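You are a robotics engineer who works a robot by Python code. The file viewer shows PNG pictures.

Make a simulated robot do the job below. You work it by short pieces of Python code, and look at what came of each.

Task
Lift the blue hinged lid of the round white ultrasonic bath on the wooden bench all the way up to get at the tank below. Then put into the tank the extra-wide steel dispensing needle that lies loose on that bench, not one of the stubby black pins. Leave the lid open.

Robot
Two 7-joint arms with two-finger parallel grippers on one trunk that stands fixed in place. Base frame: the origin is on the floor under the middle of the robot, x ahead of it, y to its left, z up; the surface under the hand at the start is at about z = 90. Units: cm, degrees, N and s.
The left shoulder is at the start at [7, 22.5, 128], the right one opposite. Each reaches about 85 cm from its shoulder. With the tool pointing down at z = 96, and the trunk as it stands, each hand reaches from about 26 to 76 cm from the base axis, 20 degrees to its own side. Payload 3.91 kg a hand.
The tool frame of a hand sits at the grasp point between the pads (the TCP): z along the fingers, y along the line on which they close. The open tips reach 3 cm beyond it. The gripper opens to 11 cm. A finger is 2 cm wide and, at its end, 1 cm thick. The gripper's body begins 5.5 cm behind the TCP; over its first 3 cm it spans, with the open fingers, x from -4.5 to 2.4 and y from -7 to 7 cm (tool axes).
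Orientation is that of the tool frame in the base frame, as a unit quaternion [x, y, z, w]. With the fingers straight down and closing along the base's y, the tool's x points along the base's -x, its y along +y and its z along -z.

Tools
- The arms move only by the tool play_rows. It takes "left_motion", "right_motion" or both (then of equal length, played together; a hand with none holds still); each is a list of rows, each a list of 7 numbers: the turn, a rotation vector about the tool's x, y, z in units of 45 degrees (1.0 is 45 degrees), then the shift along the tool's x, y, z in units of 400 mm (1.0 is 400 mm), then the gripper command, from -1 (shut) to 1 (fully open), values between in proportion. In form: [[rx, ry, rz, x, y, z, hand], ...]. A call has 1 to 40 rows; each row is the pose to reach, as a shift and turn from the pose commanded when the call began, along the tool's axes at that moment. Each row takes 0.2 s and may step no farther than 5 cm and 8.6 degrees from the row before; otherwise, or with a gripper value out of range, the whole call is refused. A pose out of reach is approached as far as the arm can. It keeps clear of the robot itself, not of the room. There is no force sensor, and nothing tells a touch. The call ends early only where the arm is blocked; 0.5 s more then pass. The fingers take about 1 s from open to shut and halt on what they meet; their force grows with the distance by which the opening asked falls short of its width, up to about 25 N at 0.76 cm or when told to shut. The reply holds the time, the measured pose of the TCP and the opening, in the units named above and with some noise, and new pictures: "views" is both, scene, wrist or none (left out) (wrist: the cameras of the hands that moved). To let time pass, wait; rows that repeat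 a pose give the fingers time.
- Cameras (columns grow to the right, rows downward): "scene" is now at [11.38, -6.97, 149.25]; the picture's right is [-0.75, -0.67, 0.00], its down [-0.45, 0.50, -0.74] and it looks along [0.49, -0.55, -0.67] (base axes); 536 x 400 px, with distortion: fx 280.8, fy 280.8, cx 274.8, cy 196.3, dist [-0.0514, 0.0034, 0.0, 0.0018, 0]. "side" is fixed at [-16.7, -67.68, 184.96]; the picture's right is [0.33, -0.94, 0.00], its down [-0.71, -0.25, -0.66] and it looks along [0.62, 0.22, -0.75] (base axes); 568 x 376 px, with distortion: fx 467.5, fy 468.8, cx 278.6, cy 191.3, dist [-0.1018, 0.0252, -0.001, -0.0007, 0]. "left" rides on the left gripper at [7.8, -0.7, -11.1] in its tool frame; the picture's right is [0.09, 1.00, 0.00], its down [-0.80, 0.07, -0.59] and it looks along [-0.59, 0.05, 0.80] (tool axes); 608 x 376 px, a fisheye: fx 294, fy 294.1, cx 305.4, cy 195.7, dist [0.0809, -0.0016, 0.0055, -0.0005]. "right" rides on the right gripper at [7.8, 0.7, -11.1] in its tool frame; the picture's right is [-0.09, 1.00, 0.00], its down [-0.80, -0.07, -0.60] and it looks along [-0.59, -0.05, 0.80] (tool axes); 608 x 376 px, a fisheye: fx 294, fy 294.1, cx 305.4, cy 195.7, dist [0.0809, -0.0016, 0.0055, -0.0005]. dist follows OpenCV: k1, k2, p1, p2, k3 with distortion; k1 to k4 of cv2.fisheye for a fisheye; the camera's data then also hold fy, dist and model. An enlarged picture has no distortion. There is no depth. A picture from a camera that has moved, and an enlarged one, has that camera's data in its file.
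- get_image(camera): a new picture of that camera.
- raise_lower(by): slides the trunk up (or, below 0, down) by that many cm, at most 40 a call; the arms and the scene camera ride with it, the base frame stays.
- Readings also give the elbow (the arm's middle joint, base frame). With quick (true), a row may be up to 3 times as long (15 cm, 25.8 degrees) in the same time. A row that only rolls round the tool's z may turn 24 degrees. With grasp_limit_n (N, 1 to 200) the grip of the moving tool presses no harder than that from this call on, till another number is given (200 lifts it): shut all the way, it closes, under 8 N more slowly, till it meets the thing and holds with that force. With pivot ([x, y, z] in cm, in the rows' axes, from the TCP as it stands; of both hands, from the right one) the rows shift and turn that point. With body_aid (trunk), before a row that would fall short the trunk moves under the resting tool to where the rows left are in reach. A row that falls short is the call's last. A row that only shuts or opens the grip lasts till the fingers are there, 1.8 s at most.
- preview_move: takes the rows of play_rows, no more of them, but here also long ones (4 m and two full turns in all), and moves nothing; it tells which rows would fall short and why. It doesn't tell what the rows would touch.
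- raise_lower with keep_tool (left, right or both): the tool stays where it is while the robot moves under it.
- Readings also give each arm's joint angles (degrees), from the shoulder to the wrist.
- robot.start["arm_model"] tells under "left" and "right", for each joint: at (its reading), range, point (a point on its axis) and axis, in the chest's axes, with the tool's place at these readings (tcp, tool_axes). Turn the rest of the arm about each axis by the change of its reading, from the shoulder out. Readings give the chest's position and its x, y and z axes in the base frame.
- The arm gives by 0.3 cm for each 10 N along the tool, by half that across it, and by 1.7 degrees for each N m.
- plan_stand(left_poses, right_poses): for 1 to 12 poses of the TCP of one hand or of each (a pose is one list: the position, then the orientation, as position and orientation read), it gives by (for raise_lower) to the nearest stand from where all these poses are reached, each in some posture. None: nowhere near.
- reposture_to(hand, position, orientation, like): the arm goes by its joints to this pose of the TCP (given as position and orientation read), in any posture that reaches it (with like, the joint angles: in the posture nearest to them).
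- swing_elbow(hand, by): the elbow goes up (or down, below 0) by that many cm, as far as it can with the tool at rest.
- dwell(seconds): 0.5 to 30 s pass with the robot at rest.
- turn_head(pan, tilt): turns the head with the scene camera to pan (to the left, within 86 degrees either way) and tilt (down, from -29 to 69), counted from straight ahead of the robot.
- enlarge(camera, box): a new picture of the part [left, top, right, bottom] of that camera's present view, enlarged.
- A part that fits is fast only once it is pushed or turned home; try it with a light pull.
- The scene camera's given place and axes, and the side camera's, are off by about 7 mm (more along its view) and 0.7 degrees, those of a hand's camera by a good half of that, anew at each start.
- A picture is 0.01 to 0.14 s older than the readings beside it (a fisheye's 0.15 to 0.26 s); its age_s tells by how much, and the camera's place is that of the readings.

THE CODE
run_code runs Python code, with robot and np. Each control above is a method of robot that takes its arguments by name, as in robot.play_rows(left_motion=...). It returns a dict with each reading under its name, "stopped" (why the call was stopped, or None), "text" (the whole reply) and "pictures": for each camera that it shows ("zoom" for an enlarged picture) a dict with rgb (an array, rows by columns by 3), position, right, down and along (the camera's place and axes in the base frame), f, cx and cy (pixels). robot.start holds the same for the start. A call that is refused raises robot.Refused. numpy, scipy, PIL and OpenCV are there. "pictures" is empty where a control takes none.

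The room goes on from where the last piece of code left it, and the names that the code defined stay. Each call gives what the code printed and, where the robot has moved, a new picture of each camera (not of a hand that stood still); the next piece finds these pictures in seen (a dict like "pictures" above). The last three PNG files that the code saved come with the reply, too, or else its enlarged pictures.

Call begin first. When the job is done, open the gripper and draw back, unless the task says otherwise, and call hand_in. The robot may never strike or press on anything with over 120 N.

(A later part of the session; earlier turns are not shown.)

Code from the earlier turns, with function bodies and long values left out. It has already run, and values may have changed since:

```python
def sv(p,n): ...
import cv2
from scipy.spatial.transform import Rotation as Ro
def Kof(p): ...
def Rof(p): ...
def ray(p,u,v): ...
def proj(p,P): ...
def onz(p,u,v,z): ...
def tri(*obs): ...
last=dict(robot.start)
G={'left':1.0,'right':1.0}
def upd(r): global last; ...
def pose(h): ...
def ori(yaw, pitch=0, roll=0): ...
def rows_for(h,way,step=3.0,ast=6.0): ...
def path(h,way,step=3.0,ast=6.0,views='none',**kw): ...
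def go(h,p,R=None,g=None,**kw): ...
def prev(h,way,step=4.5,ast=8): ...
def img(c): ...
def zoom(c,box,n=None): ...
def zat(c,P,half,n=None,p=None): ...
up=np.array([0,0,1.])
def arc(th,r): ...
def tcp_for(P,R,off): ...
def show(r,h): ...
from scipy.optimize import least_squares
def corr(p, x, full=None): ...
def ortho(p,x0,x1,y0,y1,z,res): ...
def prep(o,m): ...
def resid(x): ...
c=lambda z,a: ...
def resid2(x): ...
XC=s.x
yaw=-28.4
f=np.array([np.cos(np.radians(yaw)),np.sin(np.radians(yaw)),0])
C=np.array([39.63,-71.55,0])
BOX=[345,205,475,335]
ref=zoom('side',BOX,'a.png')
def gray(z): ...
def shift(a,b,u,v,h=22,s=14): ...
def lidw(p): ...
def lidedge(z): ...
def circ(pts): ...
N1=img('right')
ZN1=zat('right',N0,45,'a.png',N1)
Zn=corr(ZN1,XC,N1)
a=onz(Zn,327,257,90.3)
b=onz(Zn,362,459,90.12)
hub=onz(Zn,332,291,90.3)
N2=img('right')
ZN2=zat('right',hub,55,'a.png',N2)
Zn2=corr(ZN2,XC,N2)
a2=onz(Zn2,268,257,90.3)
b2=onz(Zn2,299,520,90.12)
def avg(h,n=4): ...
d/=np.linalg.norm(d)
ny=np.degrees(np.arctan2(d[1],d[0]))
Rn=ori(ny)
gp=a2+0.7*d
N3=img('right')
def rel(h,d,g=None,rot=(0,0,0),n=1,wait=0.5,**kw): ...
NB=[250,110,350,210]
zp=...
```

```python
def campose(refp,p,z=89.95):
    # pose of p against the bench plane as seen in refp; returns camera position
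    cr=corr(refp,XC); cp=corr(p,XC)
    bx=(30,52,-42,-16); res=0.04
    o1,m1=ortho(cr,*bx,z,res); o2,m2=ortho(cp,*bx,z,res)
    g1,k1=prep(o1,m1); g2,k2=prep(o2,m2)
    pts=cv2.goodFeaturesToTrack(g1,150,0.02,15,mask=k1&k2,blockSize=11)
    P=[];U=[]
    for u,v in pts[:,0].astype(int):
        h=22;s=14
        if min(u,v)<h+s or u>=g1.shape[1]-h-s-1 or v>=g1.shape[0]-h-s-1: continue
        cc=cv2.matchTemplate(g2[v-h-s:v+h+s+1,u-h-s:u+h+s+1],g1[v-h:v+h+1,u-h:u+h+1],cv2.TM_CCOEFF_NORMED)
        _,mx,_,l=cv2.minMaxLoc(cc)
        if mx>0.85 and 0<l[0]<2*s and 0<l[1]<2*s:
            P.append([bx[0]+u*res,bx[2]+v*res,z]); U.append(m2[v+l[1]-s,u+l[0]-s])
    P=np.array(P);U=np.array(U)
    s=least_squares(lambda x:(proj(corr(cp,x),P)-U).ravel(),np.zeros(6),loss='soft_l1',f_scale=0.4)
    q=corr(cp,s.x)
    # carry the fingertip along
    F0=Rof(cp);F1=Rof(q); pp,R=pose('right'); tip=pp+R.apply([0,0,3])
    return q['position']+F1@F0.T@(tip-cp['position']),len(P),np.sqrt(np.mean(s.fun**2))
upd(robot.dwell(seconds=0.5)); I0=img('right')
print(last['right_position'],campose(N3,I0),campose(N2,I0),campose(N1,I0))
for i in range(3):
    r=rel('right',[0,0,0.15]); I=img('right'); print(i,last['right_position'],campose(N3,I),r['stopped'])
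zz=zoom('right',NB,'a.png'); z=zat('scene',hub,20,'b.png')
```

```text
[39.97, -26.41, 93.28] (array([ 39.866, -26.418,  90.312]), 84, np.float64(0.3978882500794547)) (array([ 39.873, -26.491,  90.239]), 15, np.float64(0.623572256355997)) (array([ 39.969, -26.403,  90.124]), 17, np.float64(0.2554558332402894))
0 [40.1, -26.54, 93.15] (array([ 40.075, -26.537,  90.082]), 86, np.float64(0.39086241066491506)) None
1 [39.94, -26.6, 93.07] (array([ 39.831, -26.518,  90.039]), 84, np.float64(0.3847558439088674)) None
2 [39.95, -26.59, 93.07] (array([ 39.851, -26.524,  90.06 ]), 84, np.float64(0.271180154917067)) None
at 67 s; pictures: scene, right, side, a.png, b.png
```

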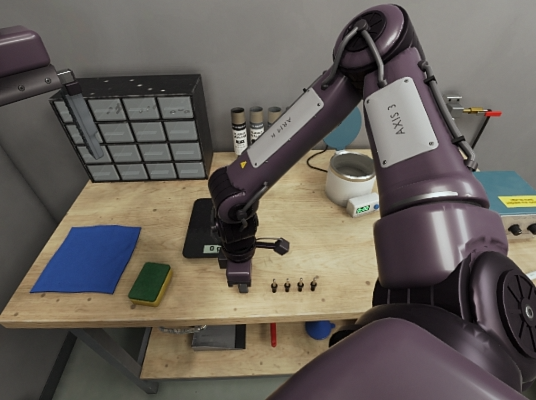

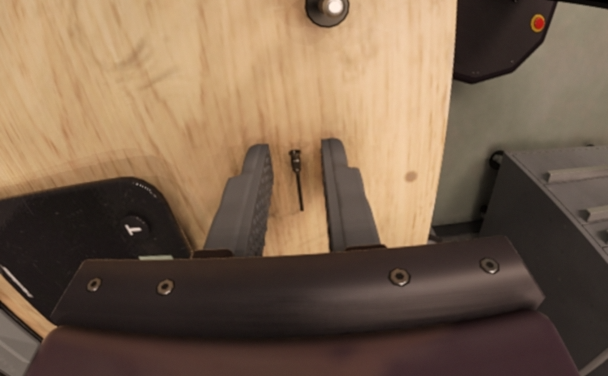

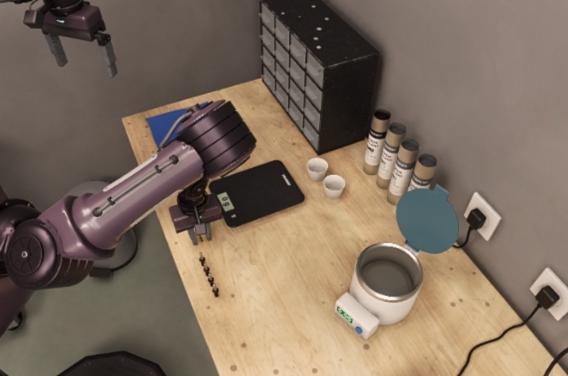

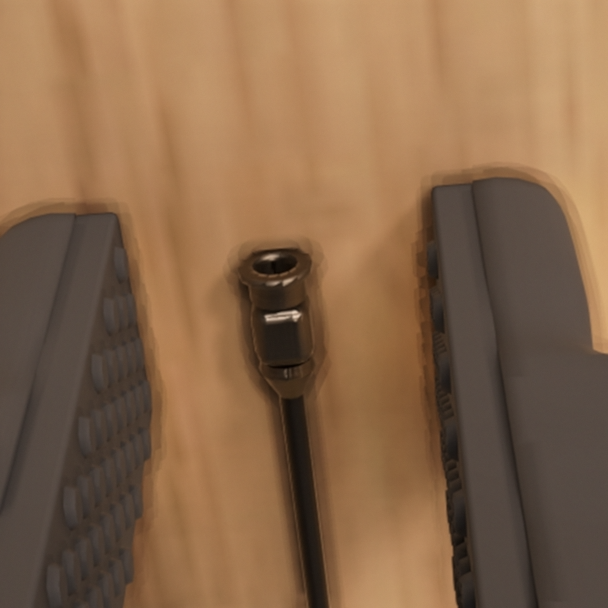

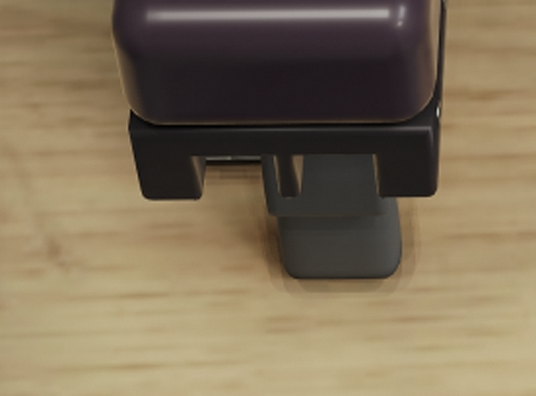

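```python
r=rel('right',[0,0,-0.25]); print(last['right_position'],campose(N3,img('right')))
r=rel('right',[0,0,0],g=-0.8); print(last['right_position'],last['right_grip_width'])
zz=zoom('right',NB,'a.png')
```

```text
[39.93, -26.64, 93.09] (array([ 39.793, -26.559,  90.071]), 82, np.float64(0.40775170714804393))
[39.87, -26.47, 93.11] 1.13
at 70 s; pictures: scene, right, side, a.png
```

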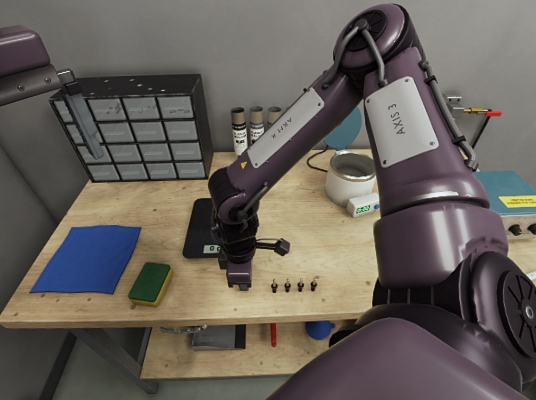

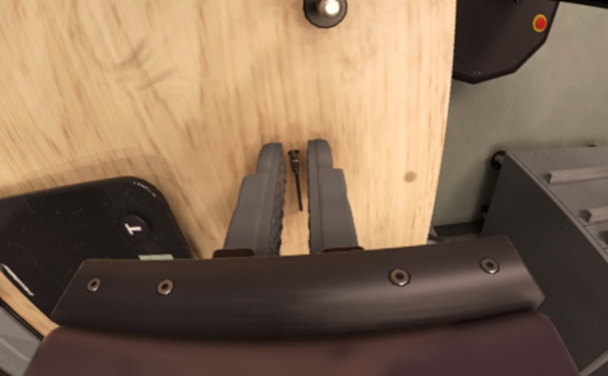

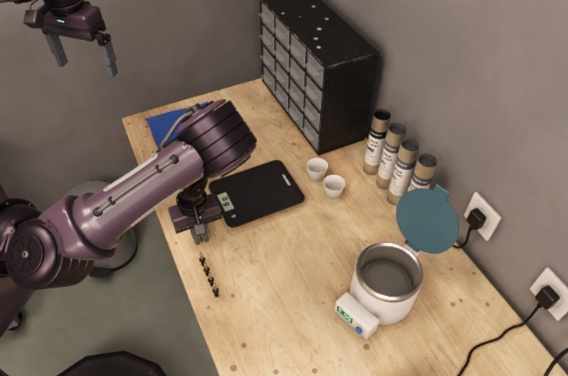

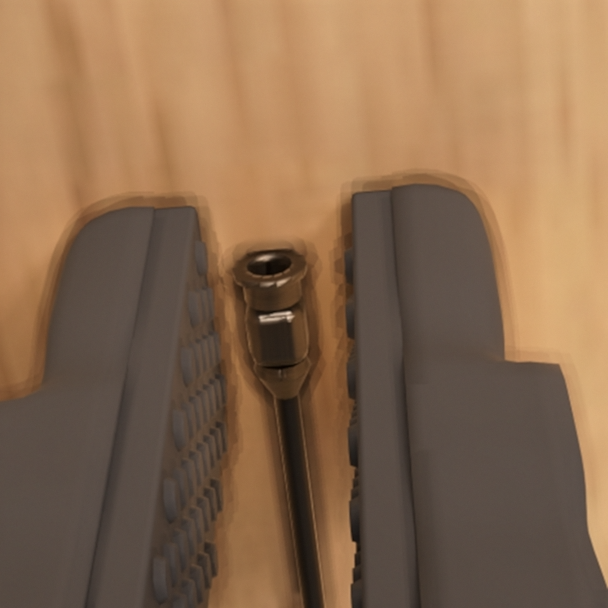

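```python
r=rel('right',[0,0,0],g=-1,grasp_limit_n=7,wait=1.0); print(last['right_position'],last['right_grip_width'])
zz=zoom('right',NB,'a.png')
r=rel('right',[0,0,-2],n=5); print(last['right_position'],last['right_grip_width'])
zz=zoom('right',NB,'b.png'); z=zat('scene',hub+[0,0,2],25,'c.png')
```

```text
[39.88, -26.56, 92.98] 0.51
[40.01, -26.43, 94.93] 0.51
at 74 s; pictures: scene, right, side, a.png, b.png, c.png
```

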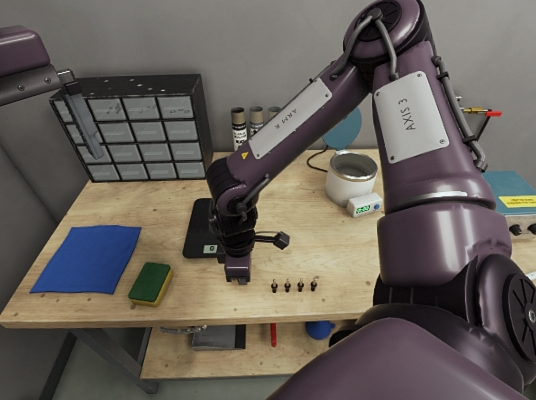

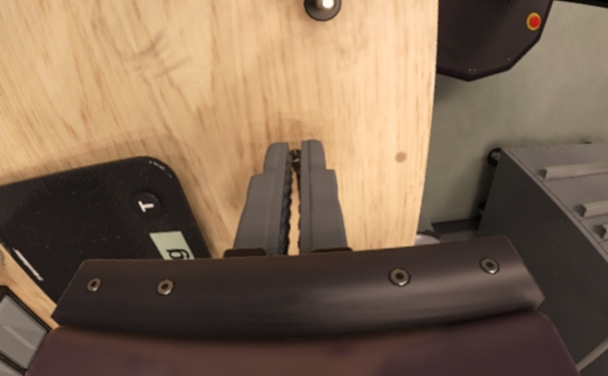

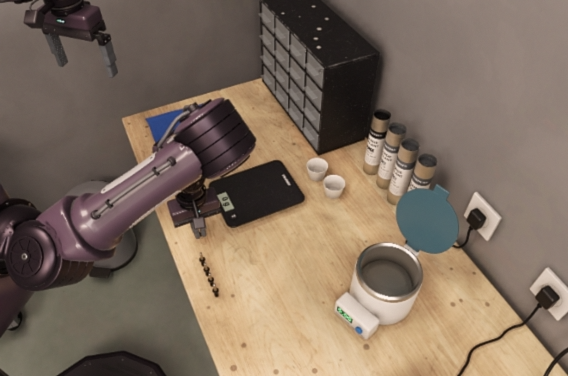

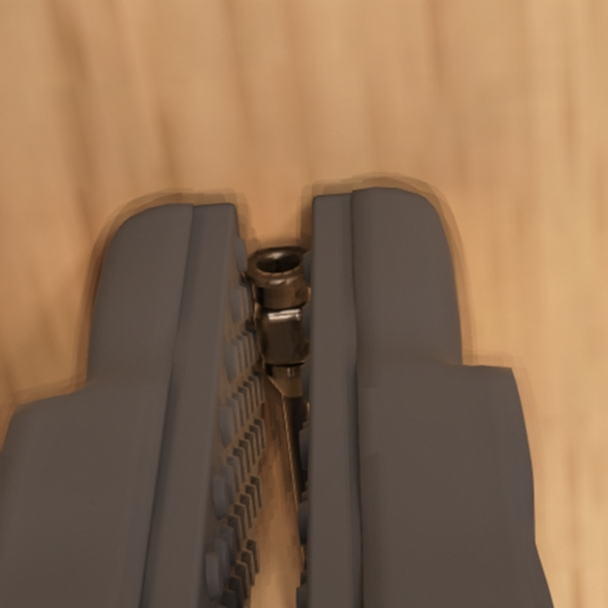

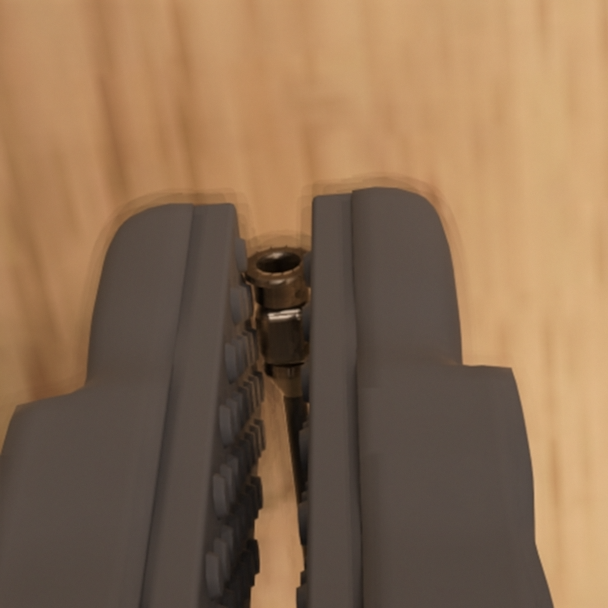

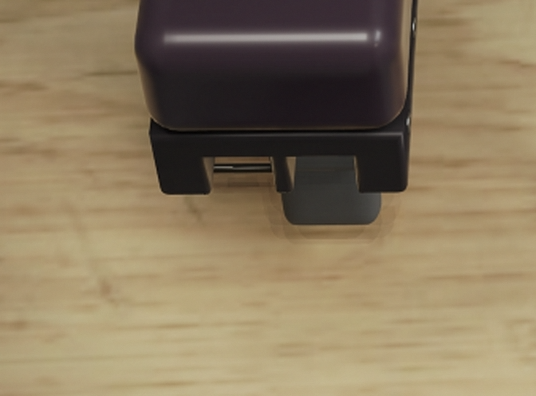

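```python
p,R=pose('right'); Rt=ori(yaw); T=C-1.0*f
way=[([p[0],p[1],108],R,-1),([37,-50,111],ori(10),-1),([T[0]-2*f[0],T[1]-2*f[1],111],Rt,-1)]
prev('right',way+[([T[0],T[1],108],Rt,-1),([T[0],T[1],98],Rt,-1)])
r=path('right',way,step=2.2,ast=4.5)
upd(robot.dwell(seconds=0.5))
A7=img('right'); zz=zoom('right',NB,'a.png'); ZA7=zat('right',[39.6,-71.5,98],110,'b.png',A7)
z=zoom('side',BOX,'c.png')
```

```text
every row is in reach
t 80.0 stopped None right [ 36.81 -70.   111.42] z [ 0.002 -0.007 -1.   ] y [ 0.475  0.88  -0.005] w 0.51 J [-24.4, 122.7, -12.9, 59.8, -68.3, 45.0, 101.2] elb [15.31, -47.86, 141.75] chest [0.28, -0.47, 128.1] ["right joints allow a turn about the tool's z of: [80.0, -360.0]"]
at 81 s; pictures: scene, right, side, a.png, b.png, c.png
```

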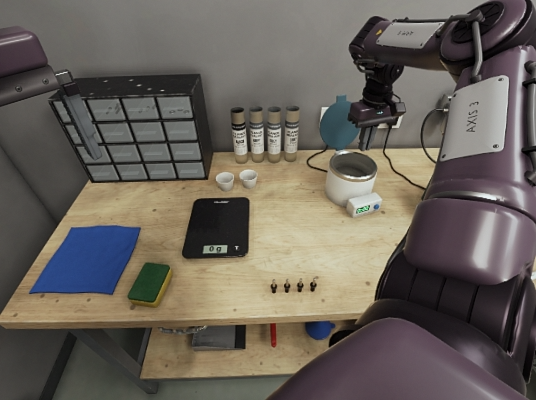

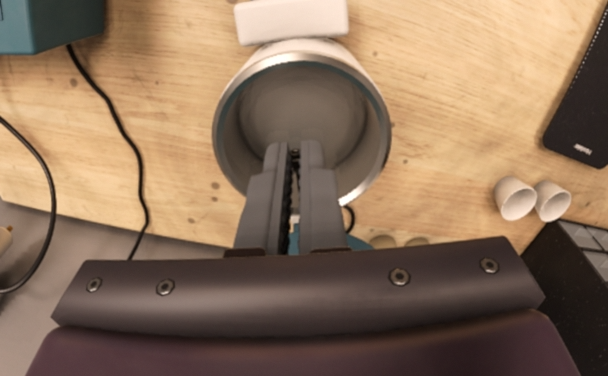

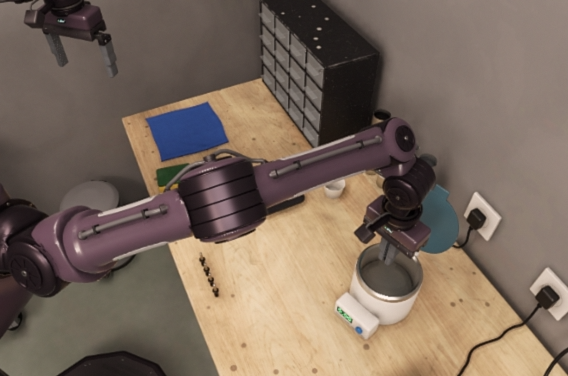

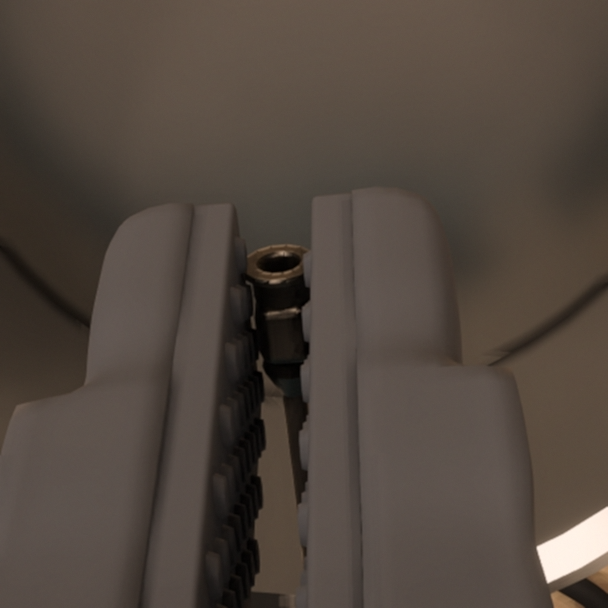

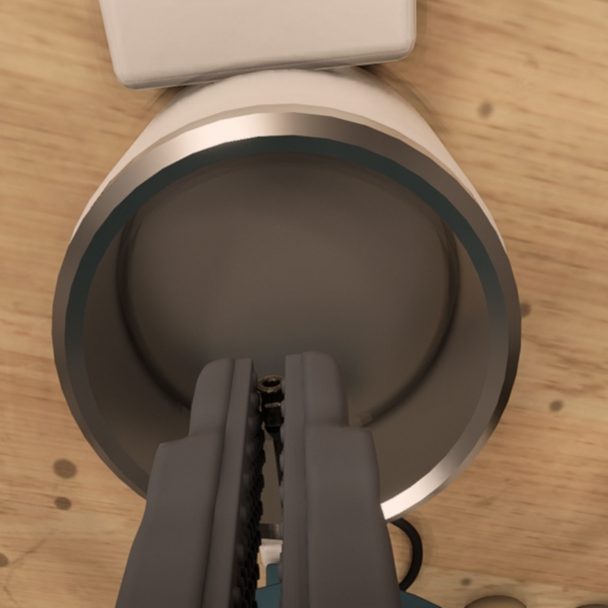

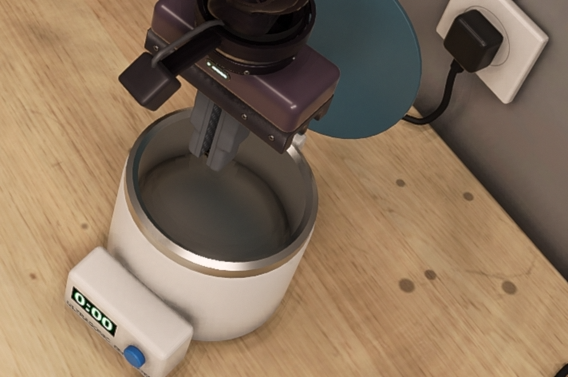

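```python
r=path('right',[([T[0],T[1],106.5],Rt,-1),([T[0],T[1],100.0],Rt,-1)],step=1.0)
upd(robot.dwell(seconds=0.5)); print(last['right_position'])
zz=zoom('right',[200,60,400,260],'a.png'); z=zoom('side',BOX,'b.png'); z=zat('scene',C+102*up,55,'c.png')
```

```text
t 83.6 stopped None right [ 38.62 -71.08  99.92] z [-0.001  0.002 -1.   ] y [0.475 0.88  0.001] w 0.51 J [-48.6, 117.2, -0.6, 53.9, -53.3, 43.3, 109.7] elb [18.5, -49.28, 135.74] chest [0.4, -0.42, 128.07] ["right joints allow a turn about the tool's z of: [80.0, -360.0]"]
[38.85, -71.05, 99.86]
at 84 s; pictures: scene, right, side, a.png, b.png, c.png
```

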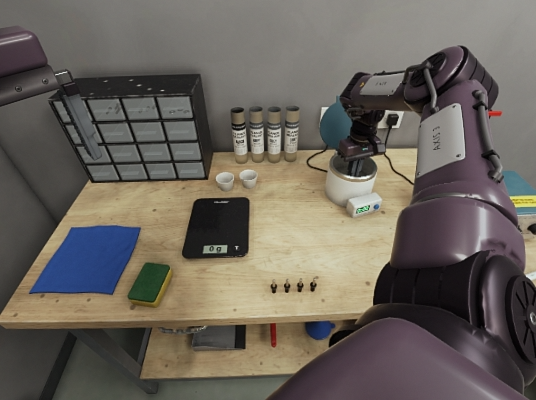

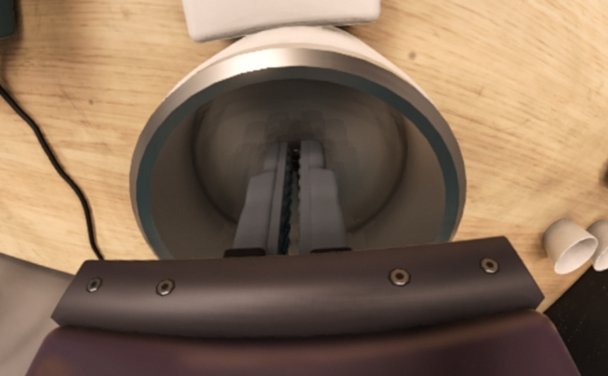

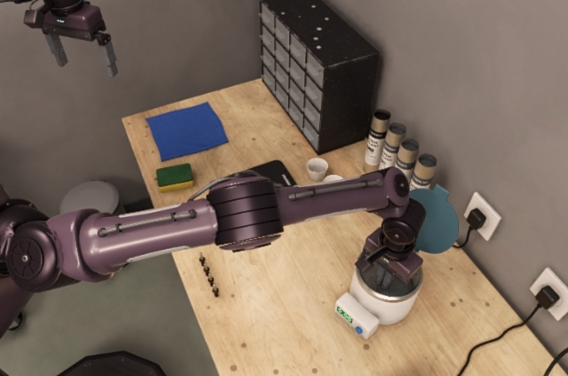

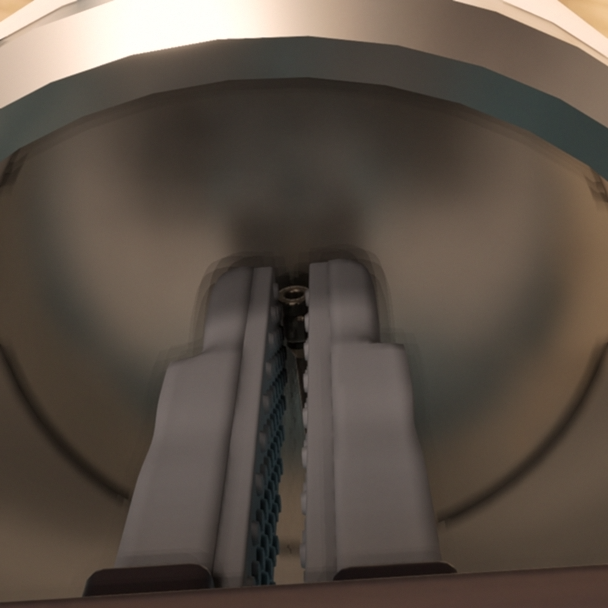

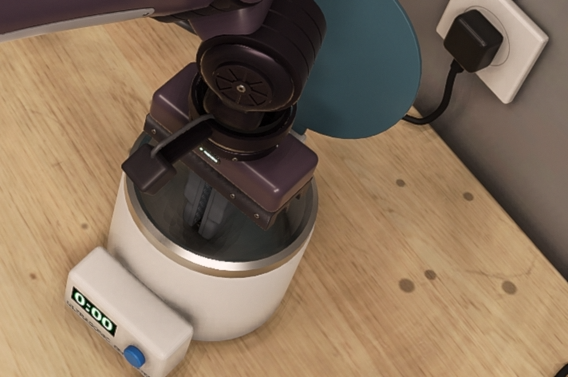

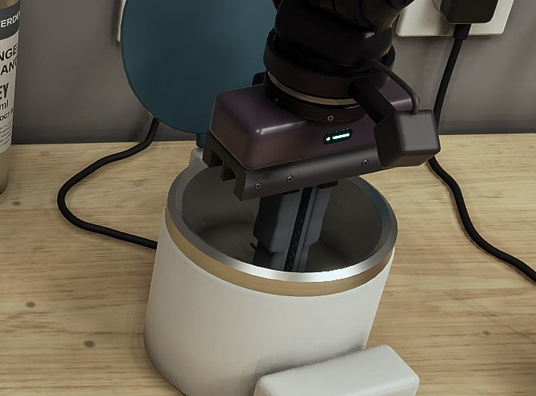

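```python
z0=last['right_position'][2]; cmd=z0
for i in range(8):
    r=rel('right',[0,0,0.3]); cmd-=0.3; zz=last['right_position'][2]
    print(i,round(cmd,2),last['right_position'],last['right_grip_width'],r['stopped'])
    if zz-cmd>0.28 or r['stopped']: break
zz=zoom('right',[200,60,400,260],'a.png'); z=zoom('side',BOX,'b.png'); z=zat('scene',C+102*up,55,'c.png')
```

```text
0 99.56 [38.76, -71.04, 99.79] 0.51 None
1 99.26 [38.67, -70.96, 99.34] 0.51 None
2 98.96 [38.69, -71.12, 99.26] 0.51 None
at 88 s; pictures: scene, right, side, a.png, b.png, c.png
```

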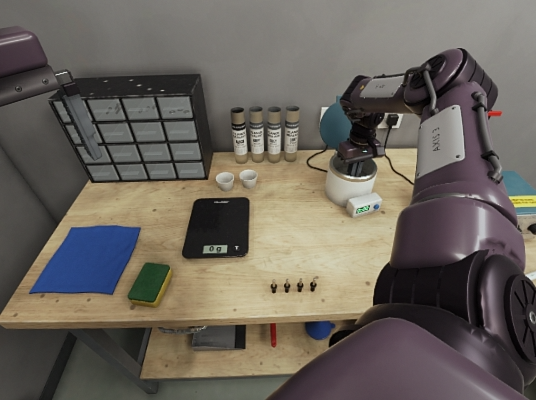

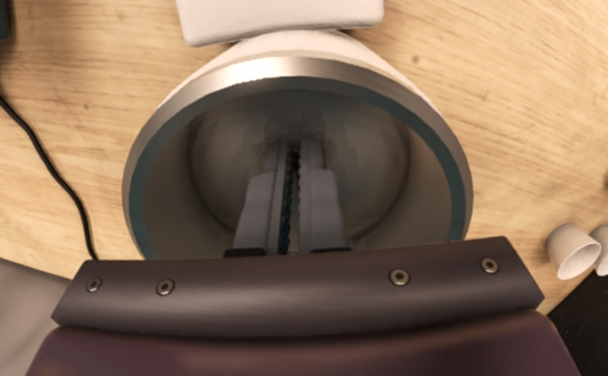

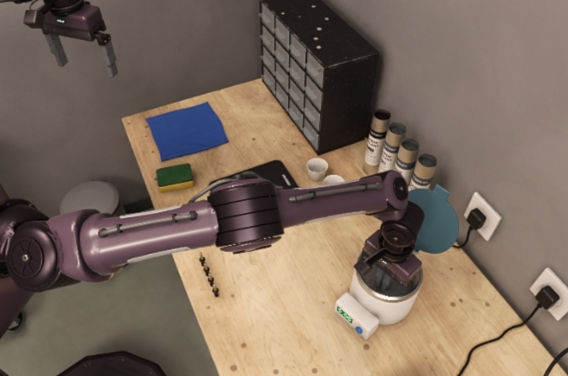

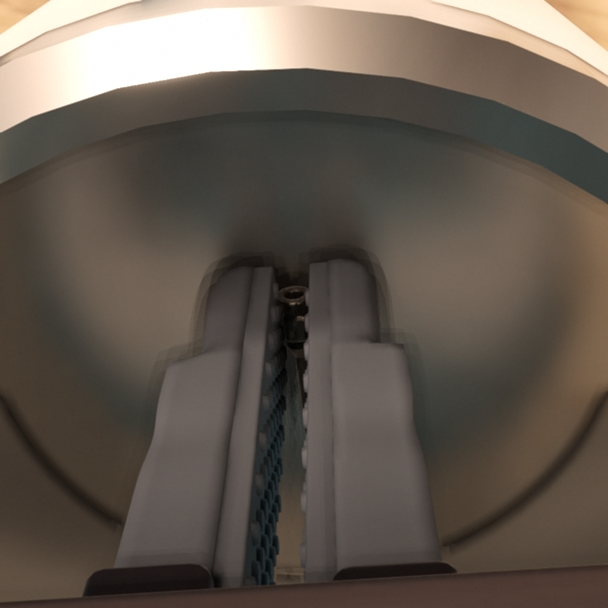

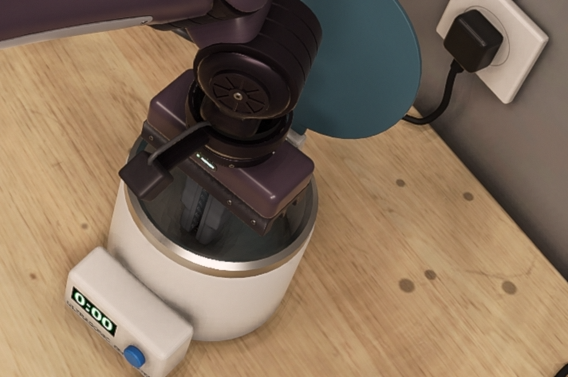

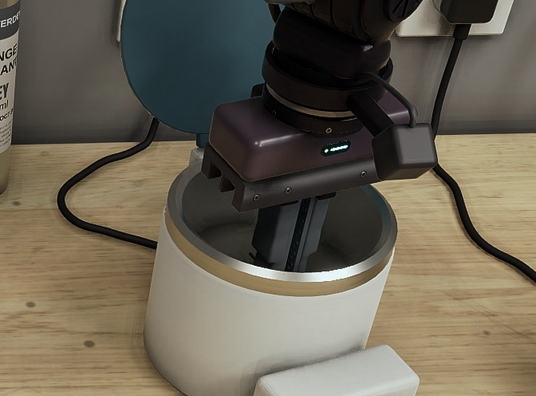

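```python
cmd=99.1
for i in range(3):
    r=rel('right',[0,0,0.25]); cmd-=0.25; zz=last['right_position'][2]
    print(i,round(cmd,2),last['right_position'],last['right_grip_width'],r['stopped'])
    if zz-cmd>0.3 or r['stopped']: break
zz=zoom('right',[200,60,400,260],'a.png'); z=zoom('side',BOX,'b.png')
```

```text
0 98.85 [38.65, -71.02, 98.71] 0.51 None
1 98.6 [38.63, -71.02, 98.67] 0.51 None
2 98.35 [38.63, -71.03, 98.67] 0.51 None
at 91 s; pictures: scene, right, side, a.png, b.png
```

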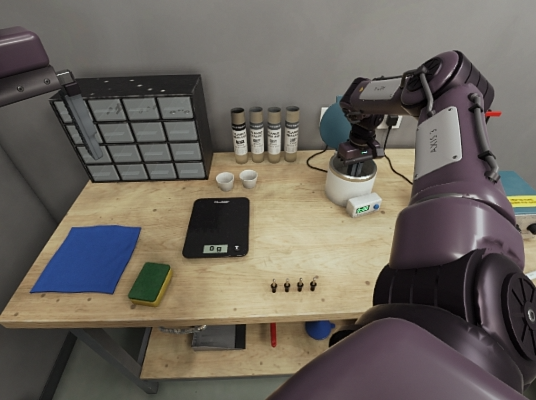

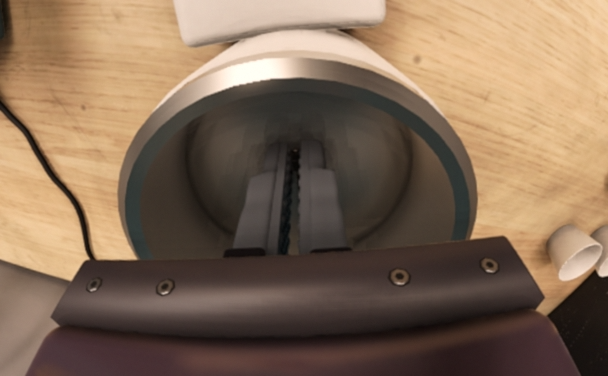

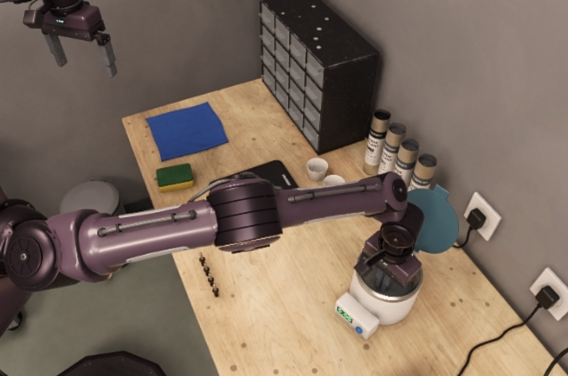

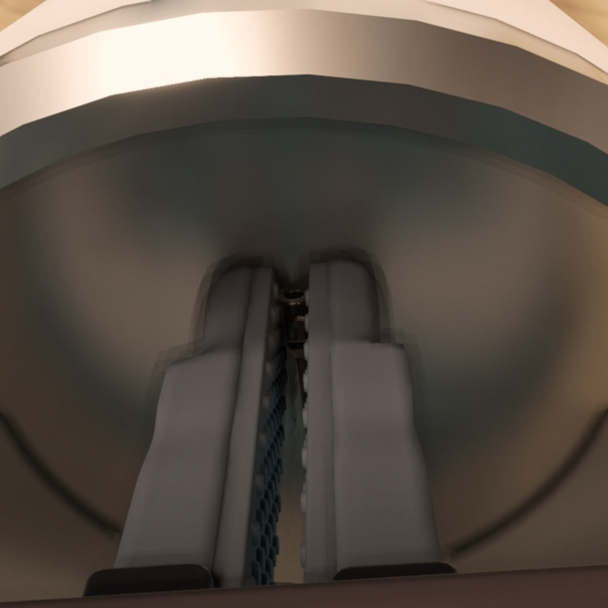

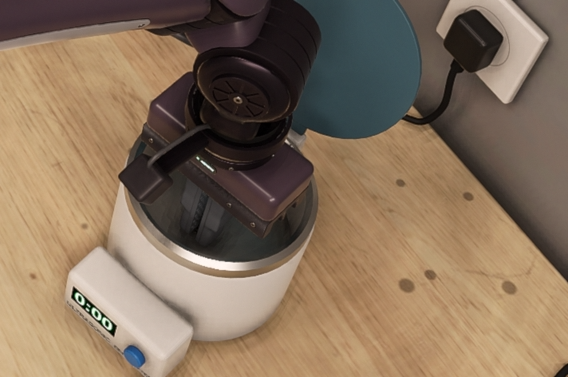

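```python
r=rel('right',[0,0,-0.5]); print(last['right_position'])
r=rel('right',[0,0,0],g=-0.55,wait=1.0); print(last['right_position'],last['right_grip_width'])
zz=zoom('right',[200,60,400,260],'a.png')
r=rel('right',[0,0,-10],n=10); print(last['right_position'],last['right_grip_width'])
r=go('right',[33,-68,116],Rt,1,step=2,grasp_limit_n=200)
upd(robot.dwell(seconds=1))
A8=img('right'); ZA8=zat('right',[39.6,-71.5,97],80,'b.png',A8)
z=zoom('side',BOX,'c.png'); print(lidedge(z),shift(ref,z,92,312,h=18,s=6))
```

```text
[38.65, -71.04, 98.67]
[38.65, -70.99, 98.68] 2.49
[38.69, -70.97, 108.75] 2.49
t 98.4 stopped None right [ 32.9  -67.98 115.85] z [ 0.     0.002 -1.   ] y [0.475 0.88  0.002] w 11.0 J [-6.1, 127.5, -25.5, 71.1, -71.6, 45.5, 100.5] elb [10.74, -46.93, 145.33] chest [0.47, -0.31, 128.0] ["right joints allow a turn about the tool's z of: [70.0, -310.0]"]
419.7114322317286 [0.906 0.768 0.956]
at 99 s; pictures: scene, right, side, a.png, b.png, c.png
```

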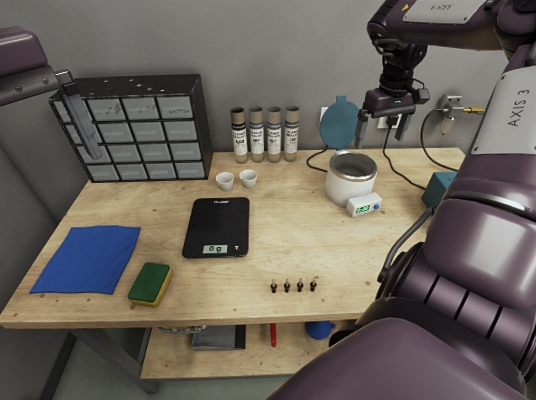

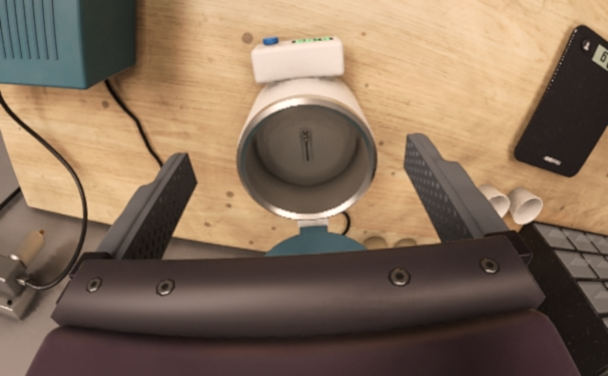

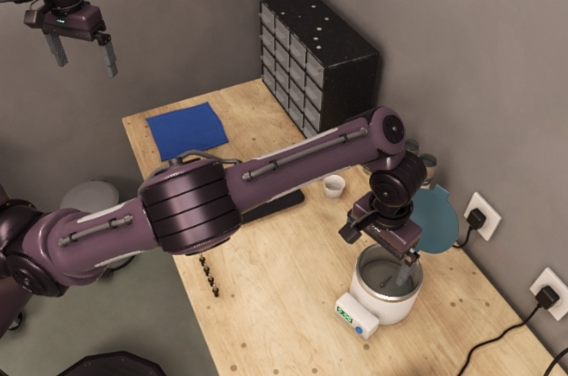

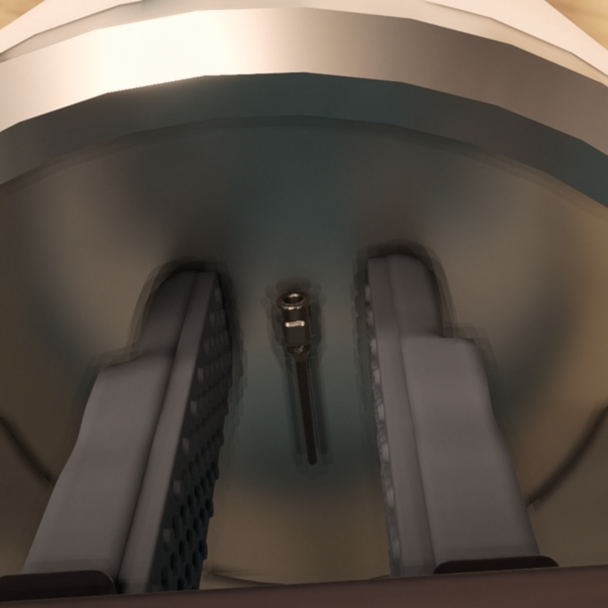

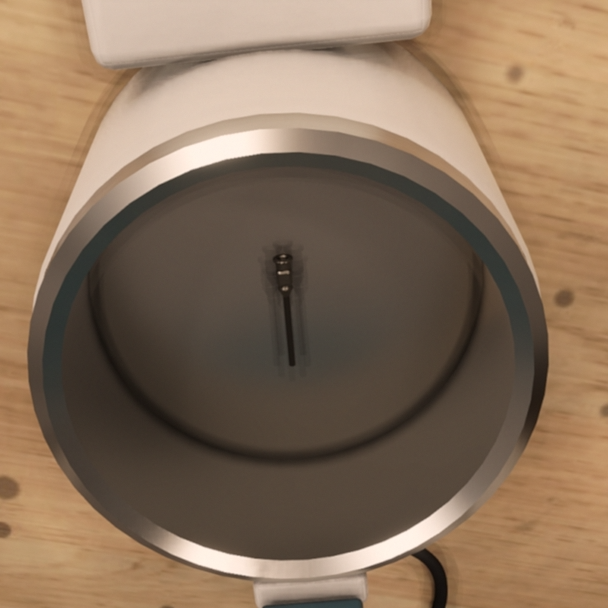

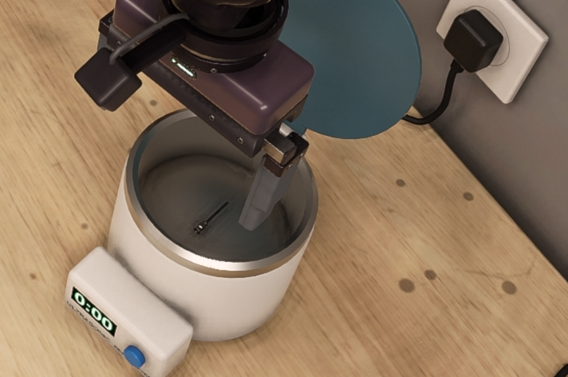

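```python
r=path('right',[([31,-62,122],Rt,1),([34.7,-38,127],ori(0),1)],step=3)
upd(robot.dwell(seconds=2))
z=zoom('side',[335,175,485,345],'a.png'); z=zoom('scene',[200,85,420,305],'b.png')
print(lidedge(zoom('side',BOX)))
```

```text
t 103.1 stopped None right [ 34.94 -37.96 126.97] z [ 0.  0. -1.] y [0.004 1.    0.   ] w 11.0 J [11.5, 145.1, 3.5, 115.2, -76.4, 55.7, 118.3] elb [3.73, -39.51, 152.65] chest [0.36, -0.24, 127.98] ["right joints allow a turn about the tool's z of: [50.0, -290.0]"]
419.7983145125227
at 105 s; pictures: scene, right, side, a.png, b.png
```

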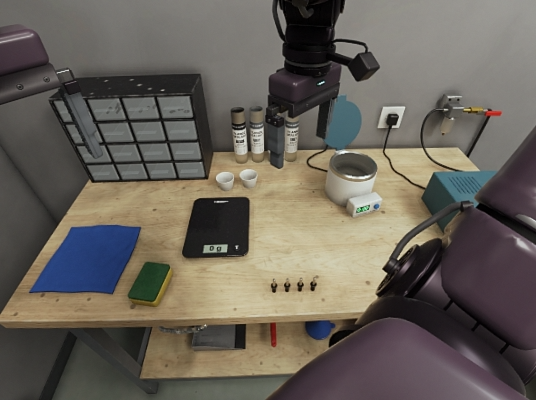

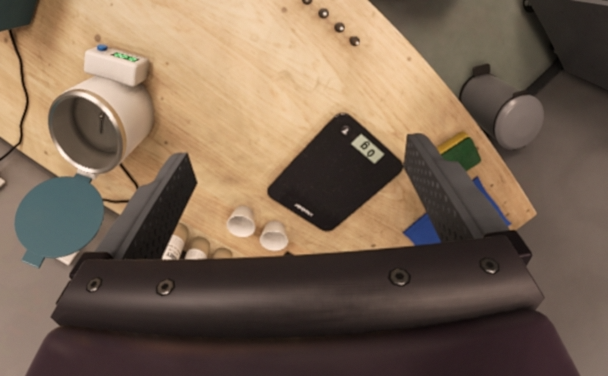

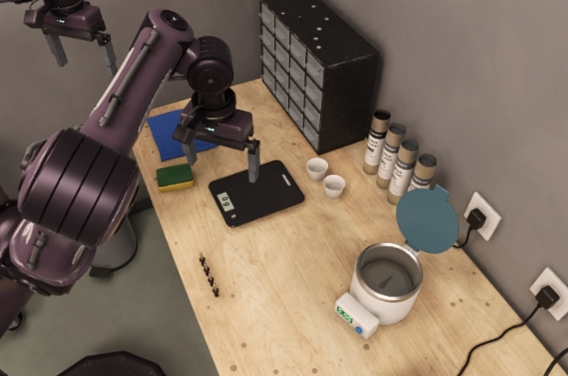

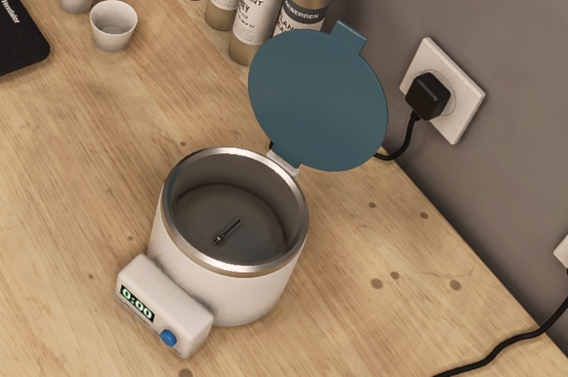

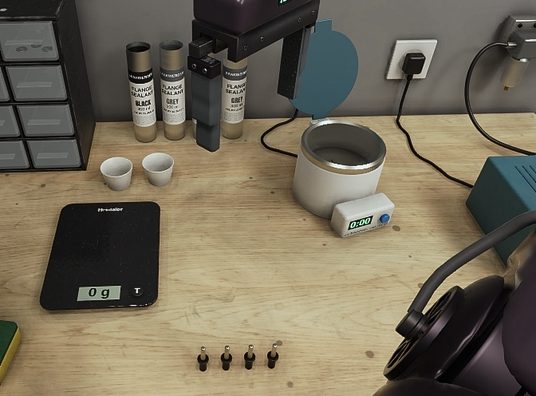

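Request:
hand_in()

```text
Handed in.
```

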